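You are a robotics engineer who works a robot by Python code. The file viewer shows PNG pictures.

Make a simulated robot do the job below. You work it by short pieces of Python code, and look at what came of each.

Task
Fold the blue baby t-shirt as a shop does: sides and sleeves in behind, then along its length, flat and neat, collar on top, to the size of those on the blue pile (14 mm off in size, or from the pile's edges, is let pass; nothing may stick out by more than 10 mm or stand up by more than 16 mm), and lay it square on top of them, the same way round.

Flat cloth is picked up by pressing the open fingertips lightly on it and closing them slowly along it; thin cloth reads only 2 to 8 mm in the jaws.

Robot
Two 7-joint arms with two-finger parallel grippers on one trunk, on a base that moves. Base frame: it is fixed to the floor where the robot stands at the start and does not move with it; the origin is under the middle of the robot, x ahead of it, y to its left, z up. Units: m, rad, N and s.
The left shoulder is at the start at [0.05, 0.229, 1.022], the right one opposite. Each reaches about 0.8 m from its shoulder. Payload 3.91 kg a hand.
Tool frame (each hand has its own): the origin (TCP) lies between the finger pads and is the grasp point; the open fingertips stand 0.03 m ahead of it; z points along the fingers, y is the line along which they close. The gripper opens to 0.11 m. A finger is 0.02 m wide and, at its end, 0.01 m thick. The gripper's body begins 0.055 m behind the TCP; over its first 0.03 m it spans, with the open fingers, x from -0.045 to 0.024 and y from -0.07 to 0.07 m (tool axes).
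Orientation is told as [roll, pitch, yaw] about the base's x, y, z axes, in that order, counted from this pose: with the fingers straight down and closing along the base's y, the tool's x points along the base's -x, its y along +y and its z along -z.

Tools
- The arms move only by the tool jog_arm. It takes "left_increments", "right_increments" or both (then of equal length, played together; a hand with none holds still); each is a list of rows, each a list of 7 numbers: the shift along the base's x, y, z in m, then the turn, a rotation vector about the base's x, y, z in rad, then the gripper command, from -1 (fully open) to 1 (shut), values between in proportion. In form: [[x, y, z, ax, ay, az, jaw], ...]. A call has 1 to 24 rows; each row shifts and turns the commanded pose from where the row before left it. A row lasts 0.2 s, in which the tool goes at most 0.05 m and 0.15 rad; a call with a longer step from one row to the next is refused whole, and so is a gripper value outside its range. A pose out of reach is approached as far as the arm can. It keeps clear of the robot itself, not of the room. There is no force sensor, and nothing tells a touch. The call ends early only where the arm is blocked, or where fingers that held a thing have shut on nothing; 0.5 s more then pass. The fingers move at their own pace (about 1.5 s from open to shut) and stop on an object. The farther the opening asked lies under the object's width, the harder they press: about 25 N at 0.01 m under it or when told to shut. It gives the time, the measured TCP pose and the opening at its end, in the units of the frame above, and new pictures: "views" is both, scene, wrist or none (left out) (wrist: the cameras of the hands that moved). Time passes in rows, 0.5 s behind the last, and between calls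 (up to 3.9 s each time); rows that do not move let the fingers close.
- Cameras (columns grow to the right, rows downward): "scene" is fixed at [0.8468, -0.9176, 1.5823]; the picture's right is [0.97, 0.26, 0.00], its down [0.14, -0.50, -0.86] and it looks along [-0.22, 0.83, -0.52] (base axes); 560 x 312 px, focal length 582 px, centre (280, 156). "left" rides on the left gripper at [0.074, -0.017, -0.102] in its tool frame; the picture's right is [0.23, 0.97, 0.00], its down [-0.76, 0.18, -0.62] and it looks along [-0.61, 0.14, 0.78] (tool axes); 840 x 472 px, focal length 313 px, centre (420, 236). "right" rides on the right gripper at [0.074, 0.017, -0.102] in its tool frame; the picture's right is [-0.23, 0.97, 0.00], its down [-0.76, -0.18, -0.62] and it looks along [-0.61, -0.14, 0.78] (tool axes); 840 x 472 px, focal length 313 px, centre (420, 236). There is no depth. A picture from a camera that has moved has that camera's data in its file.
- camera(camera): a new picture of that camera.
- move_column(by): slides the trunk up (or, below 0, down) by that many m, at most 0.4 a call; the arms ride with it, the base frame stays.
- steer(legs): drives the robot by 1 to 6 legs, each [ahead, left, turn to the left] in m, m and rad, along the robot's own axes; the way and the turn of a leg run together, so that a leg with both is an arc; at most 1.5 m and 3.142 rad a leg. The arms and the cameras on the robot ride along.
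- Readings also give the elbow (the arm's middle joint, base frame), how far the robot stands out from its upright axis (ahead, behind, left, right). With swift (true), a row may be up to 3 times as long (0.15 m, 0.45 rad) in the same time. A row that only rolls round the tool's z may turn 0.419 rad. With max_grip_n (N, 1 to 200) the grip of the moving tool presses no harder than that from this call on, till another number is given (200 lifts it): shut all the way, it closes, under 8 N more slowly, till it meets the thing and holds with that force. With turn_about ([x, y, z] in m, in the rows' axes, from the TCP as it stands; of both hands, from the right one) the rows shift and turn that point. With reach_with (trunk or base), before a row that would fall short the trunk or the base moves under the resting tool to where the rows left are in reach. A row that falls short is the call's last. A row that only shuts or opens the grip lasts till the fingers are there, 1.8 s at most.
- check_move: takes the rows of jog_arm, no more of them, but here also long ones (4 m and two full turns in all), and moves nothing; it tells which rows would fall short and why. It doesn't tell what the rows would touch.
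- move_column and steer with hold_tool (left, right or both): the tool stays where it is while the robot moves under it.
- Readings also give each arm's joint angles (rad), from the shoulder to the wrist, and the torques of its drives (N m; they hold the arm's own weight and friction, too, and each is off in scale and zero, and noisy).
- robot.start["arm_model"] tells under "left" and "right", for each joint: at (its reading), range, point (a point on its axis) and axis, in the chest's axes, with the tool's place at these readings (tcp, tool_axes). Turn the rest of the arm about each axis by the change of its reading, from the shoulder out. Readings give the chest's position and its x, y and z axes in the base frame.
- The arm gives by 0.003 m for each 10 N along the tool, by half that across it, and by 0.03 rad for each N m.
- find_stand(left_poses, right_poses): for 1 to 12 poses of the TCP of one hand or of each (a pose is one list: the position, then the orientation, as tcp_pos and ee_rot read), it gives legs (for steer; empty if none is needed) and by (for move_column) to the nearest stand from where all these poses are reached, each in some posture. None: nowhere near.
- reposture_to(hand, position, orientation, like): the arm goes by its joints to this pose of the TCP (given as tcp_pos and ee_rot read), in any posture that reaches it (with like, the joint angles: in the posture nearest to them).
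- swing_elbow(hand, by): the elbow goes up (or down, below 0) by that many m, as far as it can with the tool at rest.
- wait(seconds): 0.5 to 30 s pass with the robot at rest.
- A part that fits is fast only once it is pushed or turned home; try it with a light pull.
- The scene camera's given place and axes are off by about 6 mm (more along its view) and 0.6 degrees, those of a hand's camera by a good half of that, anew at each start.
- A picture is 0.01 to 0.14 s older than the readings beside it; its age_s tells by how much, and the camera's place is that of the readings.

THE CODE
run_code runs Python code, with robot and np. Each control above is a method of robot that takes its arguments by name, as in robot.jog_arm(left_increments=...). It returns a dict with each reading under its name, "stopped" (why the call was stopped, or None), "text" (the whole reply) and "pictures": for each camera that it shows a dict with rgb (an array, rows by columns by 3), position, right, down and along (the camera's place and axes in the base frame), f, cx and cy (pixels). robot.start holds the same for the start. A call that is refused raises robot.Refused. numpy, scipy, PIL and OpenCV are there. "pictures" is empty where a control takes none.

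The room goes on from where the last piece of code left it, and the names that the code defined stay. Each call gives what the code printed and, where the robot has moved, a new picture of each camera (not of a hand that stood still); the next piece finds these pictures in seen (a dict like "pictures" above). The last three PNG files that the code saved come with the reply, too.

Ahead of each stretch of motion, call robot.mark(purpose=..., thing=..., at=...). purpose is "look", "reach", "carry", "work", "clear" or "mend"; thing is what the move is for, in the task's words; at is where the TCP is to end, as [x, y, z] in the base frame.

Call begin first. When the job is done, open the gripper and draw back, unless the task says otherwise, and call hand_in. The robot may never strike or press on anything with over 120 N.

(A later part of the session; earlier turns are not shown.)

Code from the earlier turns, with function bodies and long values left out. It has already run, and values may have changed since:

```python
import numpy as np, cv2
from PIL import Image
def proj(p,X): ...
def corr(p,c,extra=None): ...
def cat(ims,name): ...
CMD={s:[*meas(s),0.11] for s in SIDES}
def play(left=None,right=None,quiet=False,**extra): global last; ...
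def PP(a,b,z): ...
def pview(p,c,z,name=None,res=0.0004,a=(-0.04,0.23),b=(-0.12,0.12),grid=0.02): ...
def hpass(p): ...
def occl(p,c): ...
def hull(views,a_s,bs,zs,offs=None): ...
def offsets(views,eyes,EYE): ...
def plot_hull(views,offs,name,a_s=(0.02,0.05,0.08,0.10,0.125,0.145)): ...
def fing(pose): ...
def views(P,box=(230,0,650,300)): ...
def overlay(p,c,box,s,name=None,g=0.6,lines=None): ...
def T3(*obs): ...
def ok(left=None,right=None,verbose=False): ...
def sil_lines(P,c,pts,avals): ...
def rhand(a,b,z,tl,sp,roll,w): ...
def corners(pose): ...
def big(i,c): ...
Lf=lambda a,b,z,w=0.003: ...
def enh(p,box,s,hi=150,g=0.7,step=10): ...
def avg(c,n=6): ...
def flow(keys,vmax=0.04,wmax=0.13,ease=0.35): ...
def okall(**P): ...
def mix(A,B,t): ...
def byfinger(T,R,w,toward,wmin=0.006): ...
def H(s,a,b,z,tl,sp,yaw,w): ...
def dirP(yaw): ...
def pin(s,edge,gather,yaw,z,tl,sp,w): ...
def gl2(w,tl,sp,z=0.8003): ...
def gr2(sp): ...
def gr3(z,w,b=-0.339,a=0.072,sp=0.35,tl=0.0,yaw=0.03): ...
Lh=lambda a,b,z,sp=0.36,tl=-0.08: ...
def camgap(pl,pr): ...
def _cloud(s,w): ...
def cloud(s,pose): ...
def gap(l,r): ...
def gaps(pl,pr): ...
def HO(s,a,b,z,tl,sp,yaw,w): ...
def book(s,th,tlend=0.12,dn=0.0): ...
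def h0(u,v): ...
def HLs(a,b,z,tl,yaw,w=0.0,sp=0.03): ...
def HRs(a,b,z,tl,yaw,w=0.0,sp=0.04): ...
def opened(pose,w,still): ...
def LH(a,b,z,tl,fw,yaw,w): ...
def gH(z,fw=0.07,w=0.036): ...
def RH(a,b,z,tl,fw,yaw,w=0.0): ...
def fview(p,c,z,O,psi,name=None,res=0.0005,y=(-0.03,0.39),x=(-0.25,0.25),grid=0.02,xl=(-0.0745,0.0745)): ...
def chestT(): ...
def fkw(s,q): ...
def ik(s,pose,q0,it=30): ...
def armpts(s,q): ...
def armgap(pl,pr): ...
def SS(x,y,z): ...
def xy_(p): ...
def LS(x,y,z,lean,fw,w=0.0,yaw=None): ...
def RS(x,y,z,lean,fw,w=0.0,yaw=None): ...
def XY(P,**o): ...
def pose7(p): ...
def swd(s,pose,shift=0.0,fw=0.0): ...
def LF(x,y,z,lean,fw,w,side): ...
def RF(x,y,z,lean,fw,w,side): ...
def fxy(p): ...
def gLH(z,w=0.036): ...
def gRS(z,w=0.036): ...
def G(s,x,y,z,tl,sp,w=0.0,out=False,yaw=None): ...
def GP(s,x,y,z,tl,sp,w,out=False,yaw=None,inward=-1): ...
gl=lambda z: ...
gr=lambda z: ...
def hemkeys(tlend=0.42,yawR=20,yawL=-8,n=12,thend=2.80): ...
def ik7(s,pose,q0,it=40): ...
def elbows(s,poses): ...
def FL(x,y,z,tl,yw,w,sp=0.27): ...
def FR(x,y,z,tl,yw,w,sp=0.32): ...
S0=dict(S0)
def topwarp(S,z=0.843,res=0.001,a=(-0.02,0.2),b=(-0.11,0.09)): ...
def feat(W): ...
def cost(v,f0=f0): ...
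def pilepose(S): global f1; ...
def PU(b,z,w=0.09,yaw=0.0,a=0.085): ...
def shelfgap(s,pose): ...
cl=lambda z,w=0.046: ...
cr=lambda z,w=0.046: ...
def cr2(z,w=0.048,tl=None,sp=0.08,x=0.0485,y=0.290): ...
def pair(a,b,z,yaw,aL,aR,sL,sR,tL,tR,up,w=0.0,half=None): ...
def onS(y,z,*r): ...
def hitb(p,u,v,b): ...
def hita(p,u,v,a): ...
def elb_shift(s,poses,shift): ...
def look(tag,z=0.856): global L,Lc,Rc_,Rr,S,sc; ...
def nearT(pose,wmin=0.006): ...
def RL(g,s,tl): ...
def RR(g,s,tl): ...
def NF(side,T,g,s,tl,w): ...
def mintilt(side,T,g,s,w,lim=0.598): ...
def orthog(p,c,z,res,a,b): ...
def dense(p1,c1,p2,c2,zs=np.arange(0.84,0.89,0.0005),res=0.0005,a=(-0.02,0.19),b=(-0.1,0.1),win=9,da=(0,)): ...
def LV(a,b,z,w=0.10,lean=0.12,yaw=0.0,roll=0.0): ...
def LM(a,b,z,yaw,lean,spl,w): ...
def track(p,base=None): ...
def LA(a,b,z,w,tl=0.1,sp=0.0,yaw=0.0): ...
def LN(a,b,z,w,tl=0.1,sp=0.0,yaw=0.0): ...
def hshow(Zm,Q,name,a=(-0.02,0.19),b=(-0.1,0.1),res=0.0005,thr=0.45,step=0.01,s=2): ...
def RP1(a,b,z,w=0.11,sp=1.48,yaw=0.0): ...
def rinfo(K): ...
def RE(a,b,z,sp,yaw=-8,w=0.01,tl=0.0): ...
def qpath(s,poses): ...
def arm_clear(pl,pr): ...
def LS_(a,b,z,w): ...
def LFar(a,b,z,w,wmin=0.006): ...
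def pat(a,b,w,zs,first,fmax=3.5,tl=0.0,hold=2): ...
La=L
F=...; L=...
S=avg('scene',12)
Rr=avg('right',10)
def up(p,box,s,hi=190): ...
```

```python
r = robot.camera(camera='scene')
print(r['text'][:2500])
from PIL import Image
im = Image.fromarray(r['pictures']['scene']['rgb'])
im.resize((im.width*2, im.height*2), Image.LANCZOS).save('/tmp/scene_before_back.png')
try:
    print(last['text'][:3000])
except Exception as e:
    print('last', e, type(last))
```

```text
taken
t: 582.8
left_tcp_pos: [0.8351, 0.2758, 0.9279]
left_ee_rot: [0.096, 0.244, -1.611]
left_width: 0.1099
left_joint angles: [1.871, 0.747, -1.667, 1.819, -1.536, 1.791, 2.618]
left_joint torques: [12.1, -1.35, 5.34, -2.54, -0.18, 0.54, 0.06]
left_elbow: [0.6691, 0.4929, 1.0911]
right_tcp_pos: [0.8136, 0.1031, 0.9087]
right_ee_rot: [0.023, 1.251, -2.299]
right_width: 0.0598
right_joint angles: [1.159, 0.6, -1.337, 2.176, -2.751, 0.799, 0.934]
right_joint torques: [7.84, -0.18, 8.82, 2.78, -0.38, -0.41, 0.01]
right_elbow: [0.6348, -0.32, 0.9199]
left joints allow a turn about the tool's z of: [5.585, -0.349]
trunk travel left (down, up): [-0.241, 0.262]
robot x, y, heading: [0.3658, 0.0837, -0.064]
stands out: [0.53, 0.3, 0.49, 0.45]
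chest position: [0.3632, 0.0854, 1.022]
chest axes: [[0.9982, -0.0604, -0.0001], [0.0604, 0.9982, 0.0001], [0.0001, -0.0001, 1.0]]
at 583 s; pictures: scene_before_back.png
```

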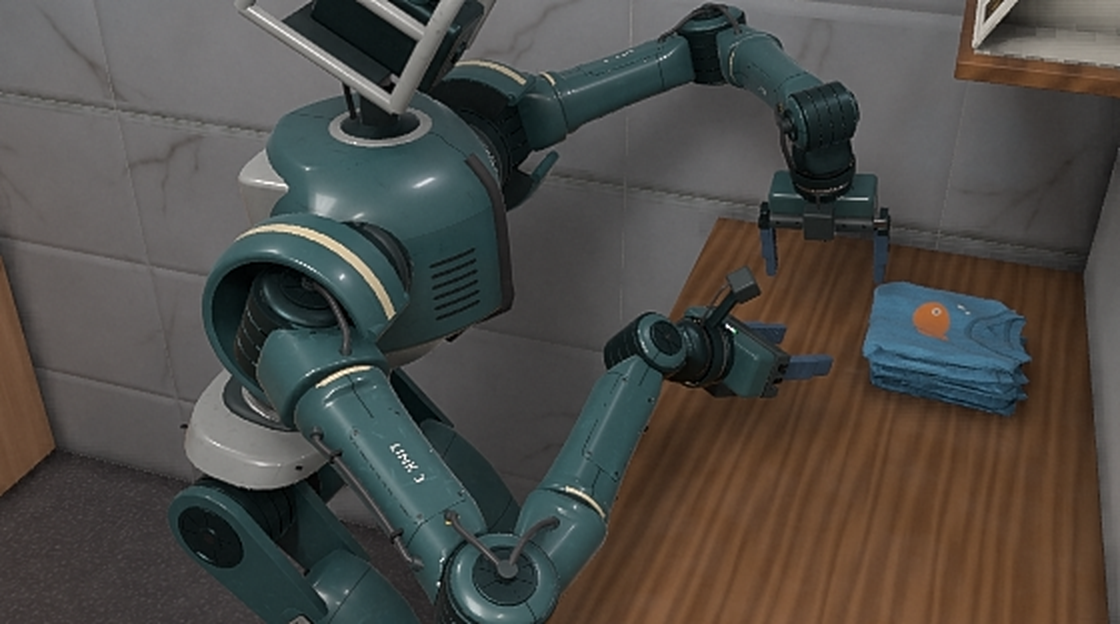

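```python
for c in ['left','right']:
    r = robot.camera(camera=c)
    Image.fromarray(r['pictures'][c]['rgb']).resize((1680,944), Image.LANCZOS).save(f'/tmp/{c}_before_back.png')
r = robot.camera(camera='scene')
im = Image.fromarray(r['pictures']['scene']['rgb']).crop((410,120,540,220)).resize((1040,800), Image.LANCZOS)
im.save('/tmp/scene_crop.png')
```

```text
at 583 s; pictures: left_before_back.png, right_before_back.png, scene_crop.png
```

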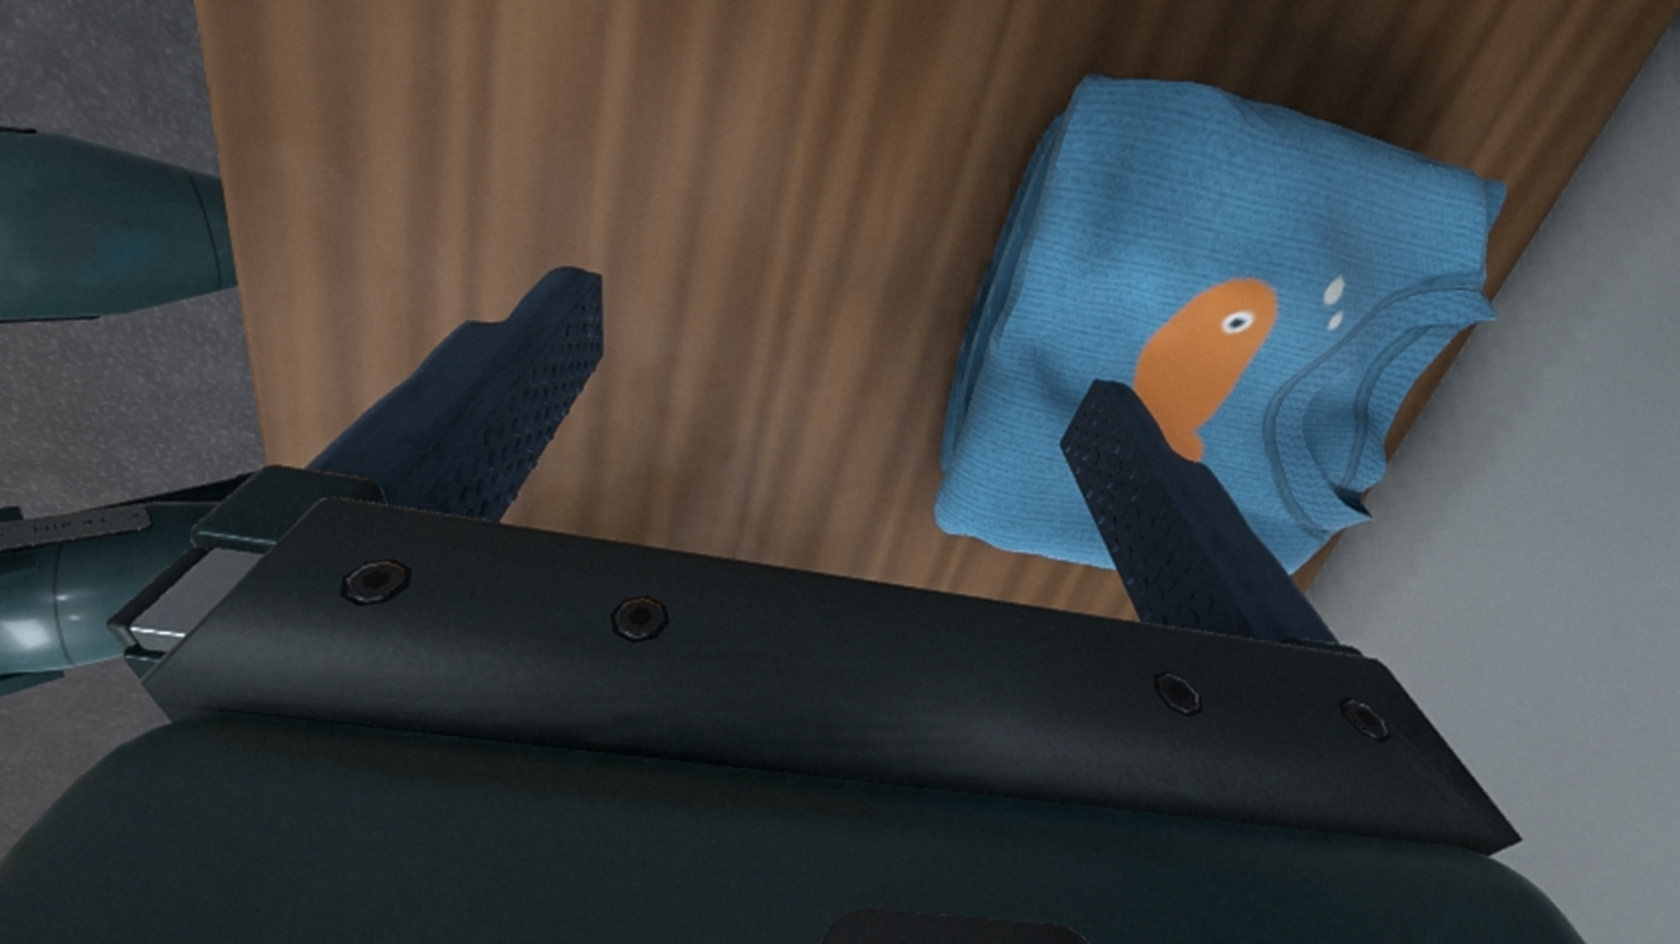

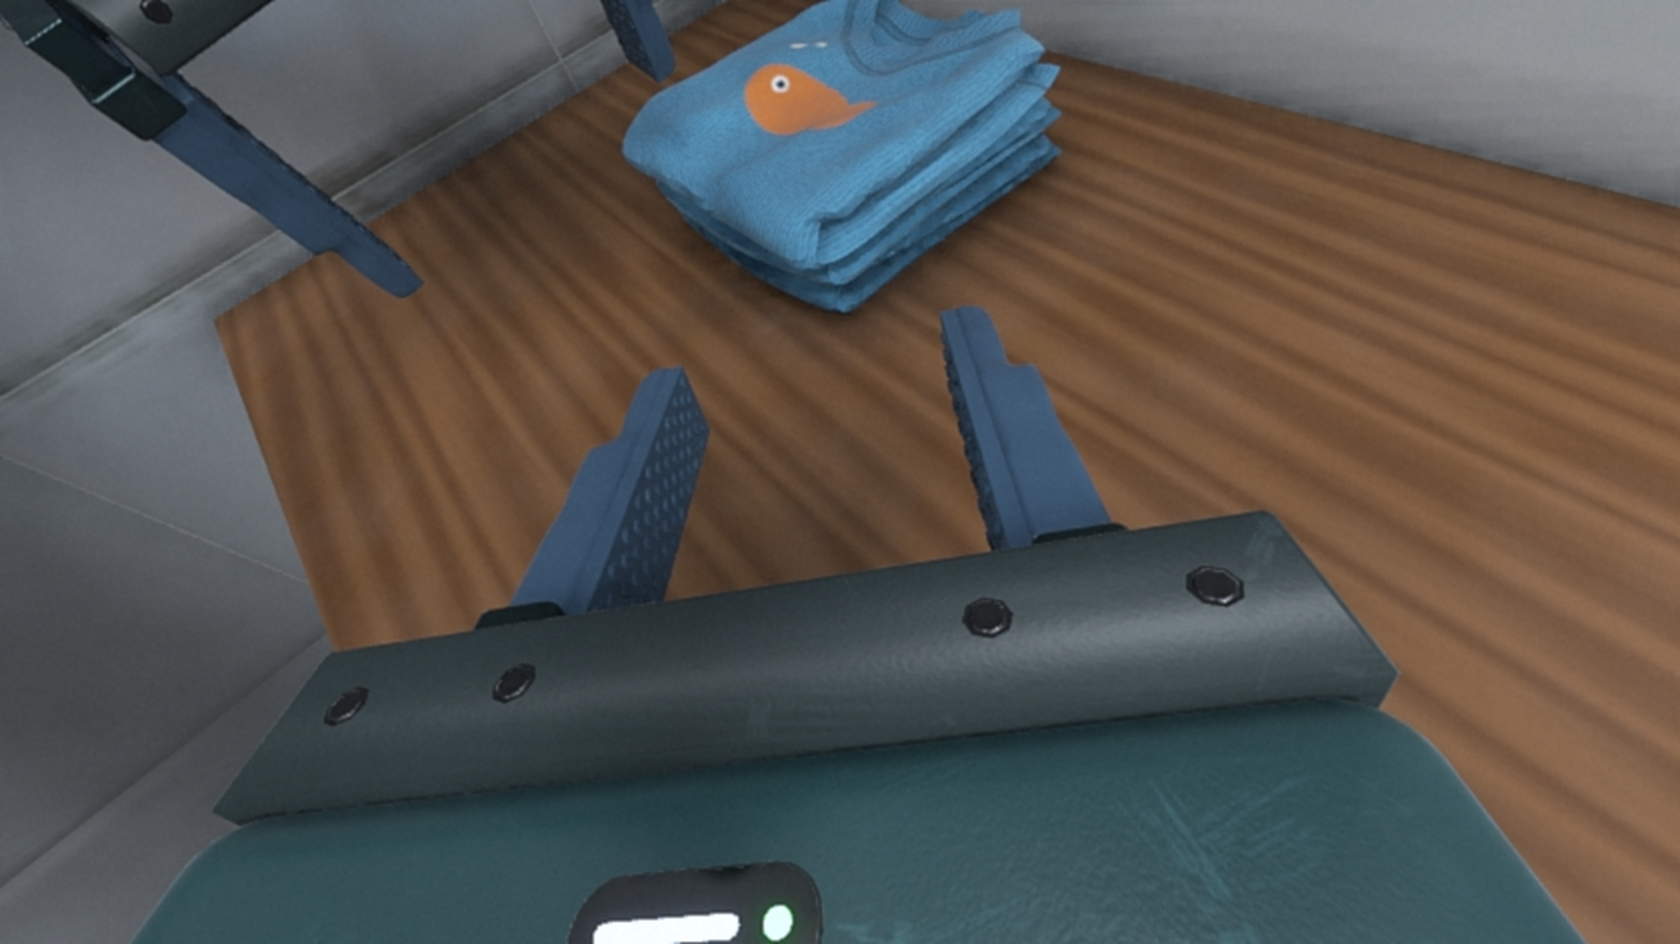

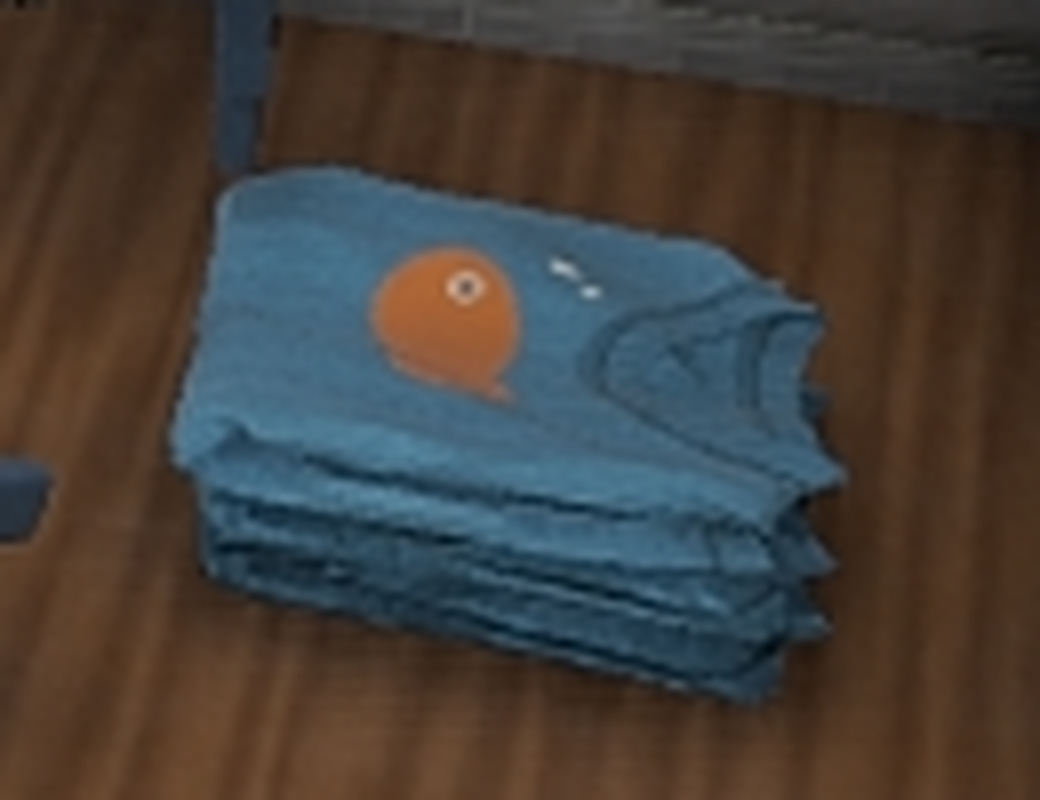

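```python
robot.mark(purpose='clear', thing='blue baby t-shirt on the blue pile', at=[0.684,0.270,0.928])
r = robot.steer(legs=[[-0.15,-0.015,0.0]])
print(r['stopped'])
print(r['text'][:1500])
r = robot.camera(camera='scene')
im = Image.fromarray(r['pictures']['scene']['rgb']).crop((410,120,540,220)).resize((1040,800), Image.LANCZOS)
im.save('/tmp/scene_crop_after.png')
```

```text
None
t: 584.3
left_tcp_pos: [0.6822, 0.2716, 0.9284]
left_ee_rot: [0.098, 0.244, -1.607]
left_width: 0.1099
left_joint angles: [1.871, 0.747, -1.665, 1.822, -1.536, 1.791, 2.62]
left_joint torques: [12.44, -1.45, 5.2, -2.4, -0.2, 0.5, 0.12]
left_elbow: [0.5161, 0.488, 1.0911]
right_tcp_pos: [0.6619, 0.0993, 0.9089]
right_ee_rot: [0.023, 1.251, -2.295]
right_width: 0.0598
right_joint angles: [1.159, 0.6, -1.337, 2.176, -2.751, 0.799, 0.934]
right_joint torques: [8.59, -0.42, 9.06, 2.89, -0.32, -0.42, 0.02]
right_elbow: [0.4861, -0.3249, 0.9199]
trunk travel left (down, up): [-0.242, 0.261]
robot x, y, heading: [0.2103, 0.0829, -0.057]
stands out: [0.53, 0.3, 0.49, 0.45]
chest position: [0.2114, 0.0797, 1.0218]
chest axes: [[0.9984, -0.0565, 0.0003], [0.0565, 0.9984, 0.0001], [-0.0003, 0.0, 1.0]]
at 584 s; pictures: scene, right, left, scene_crop_after.png
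```

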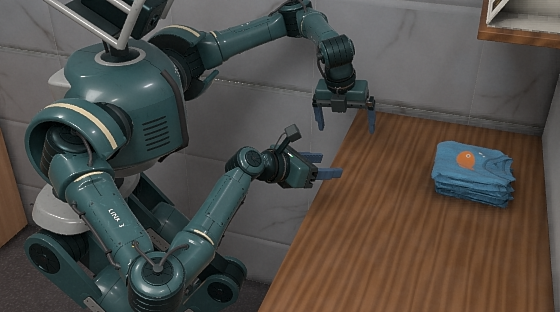

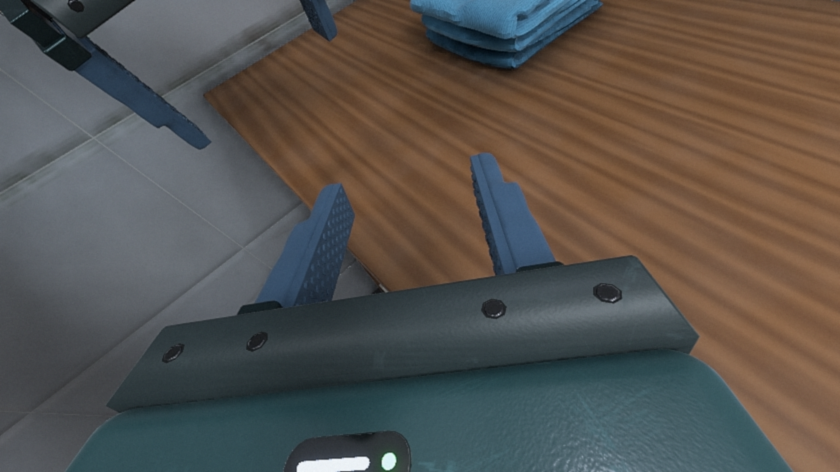

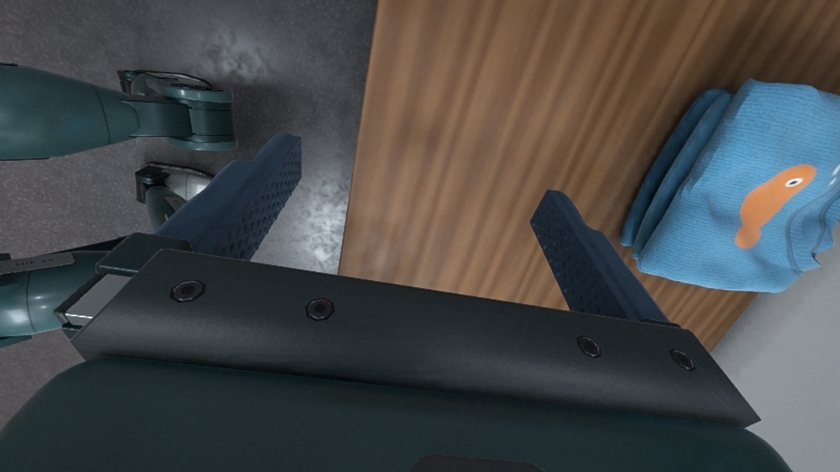

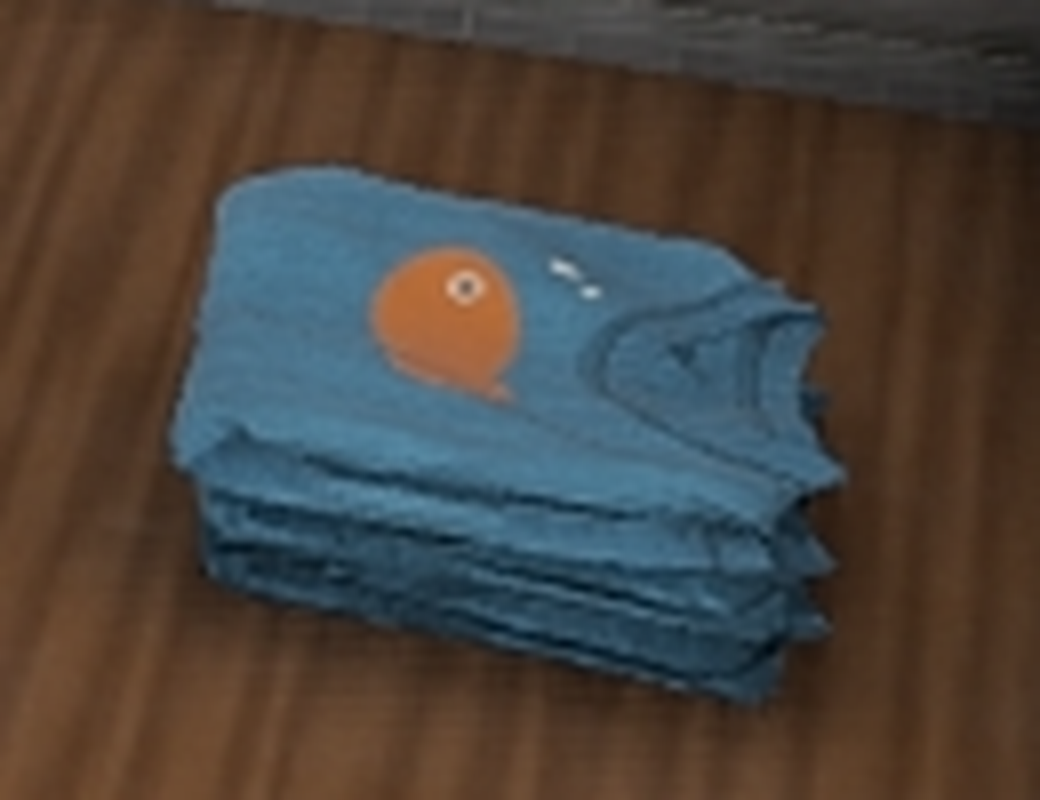

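Request:
hand_in()

```text
Handed in.
```

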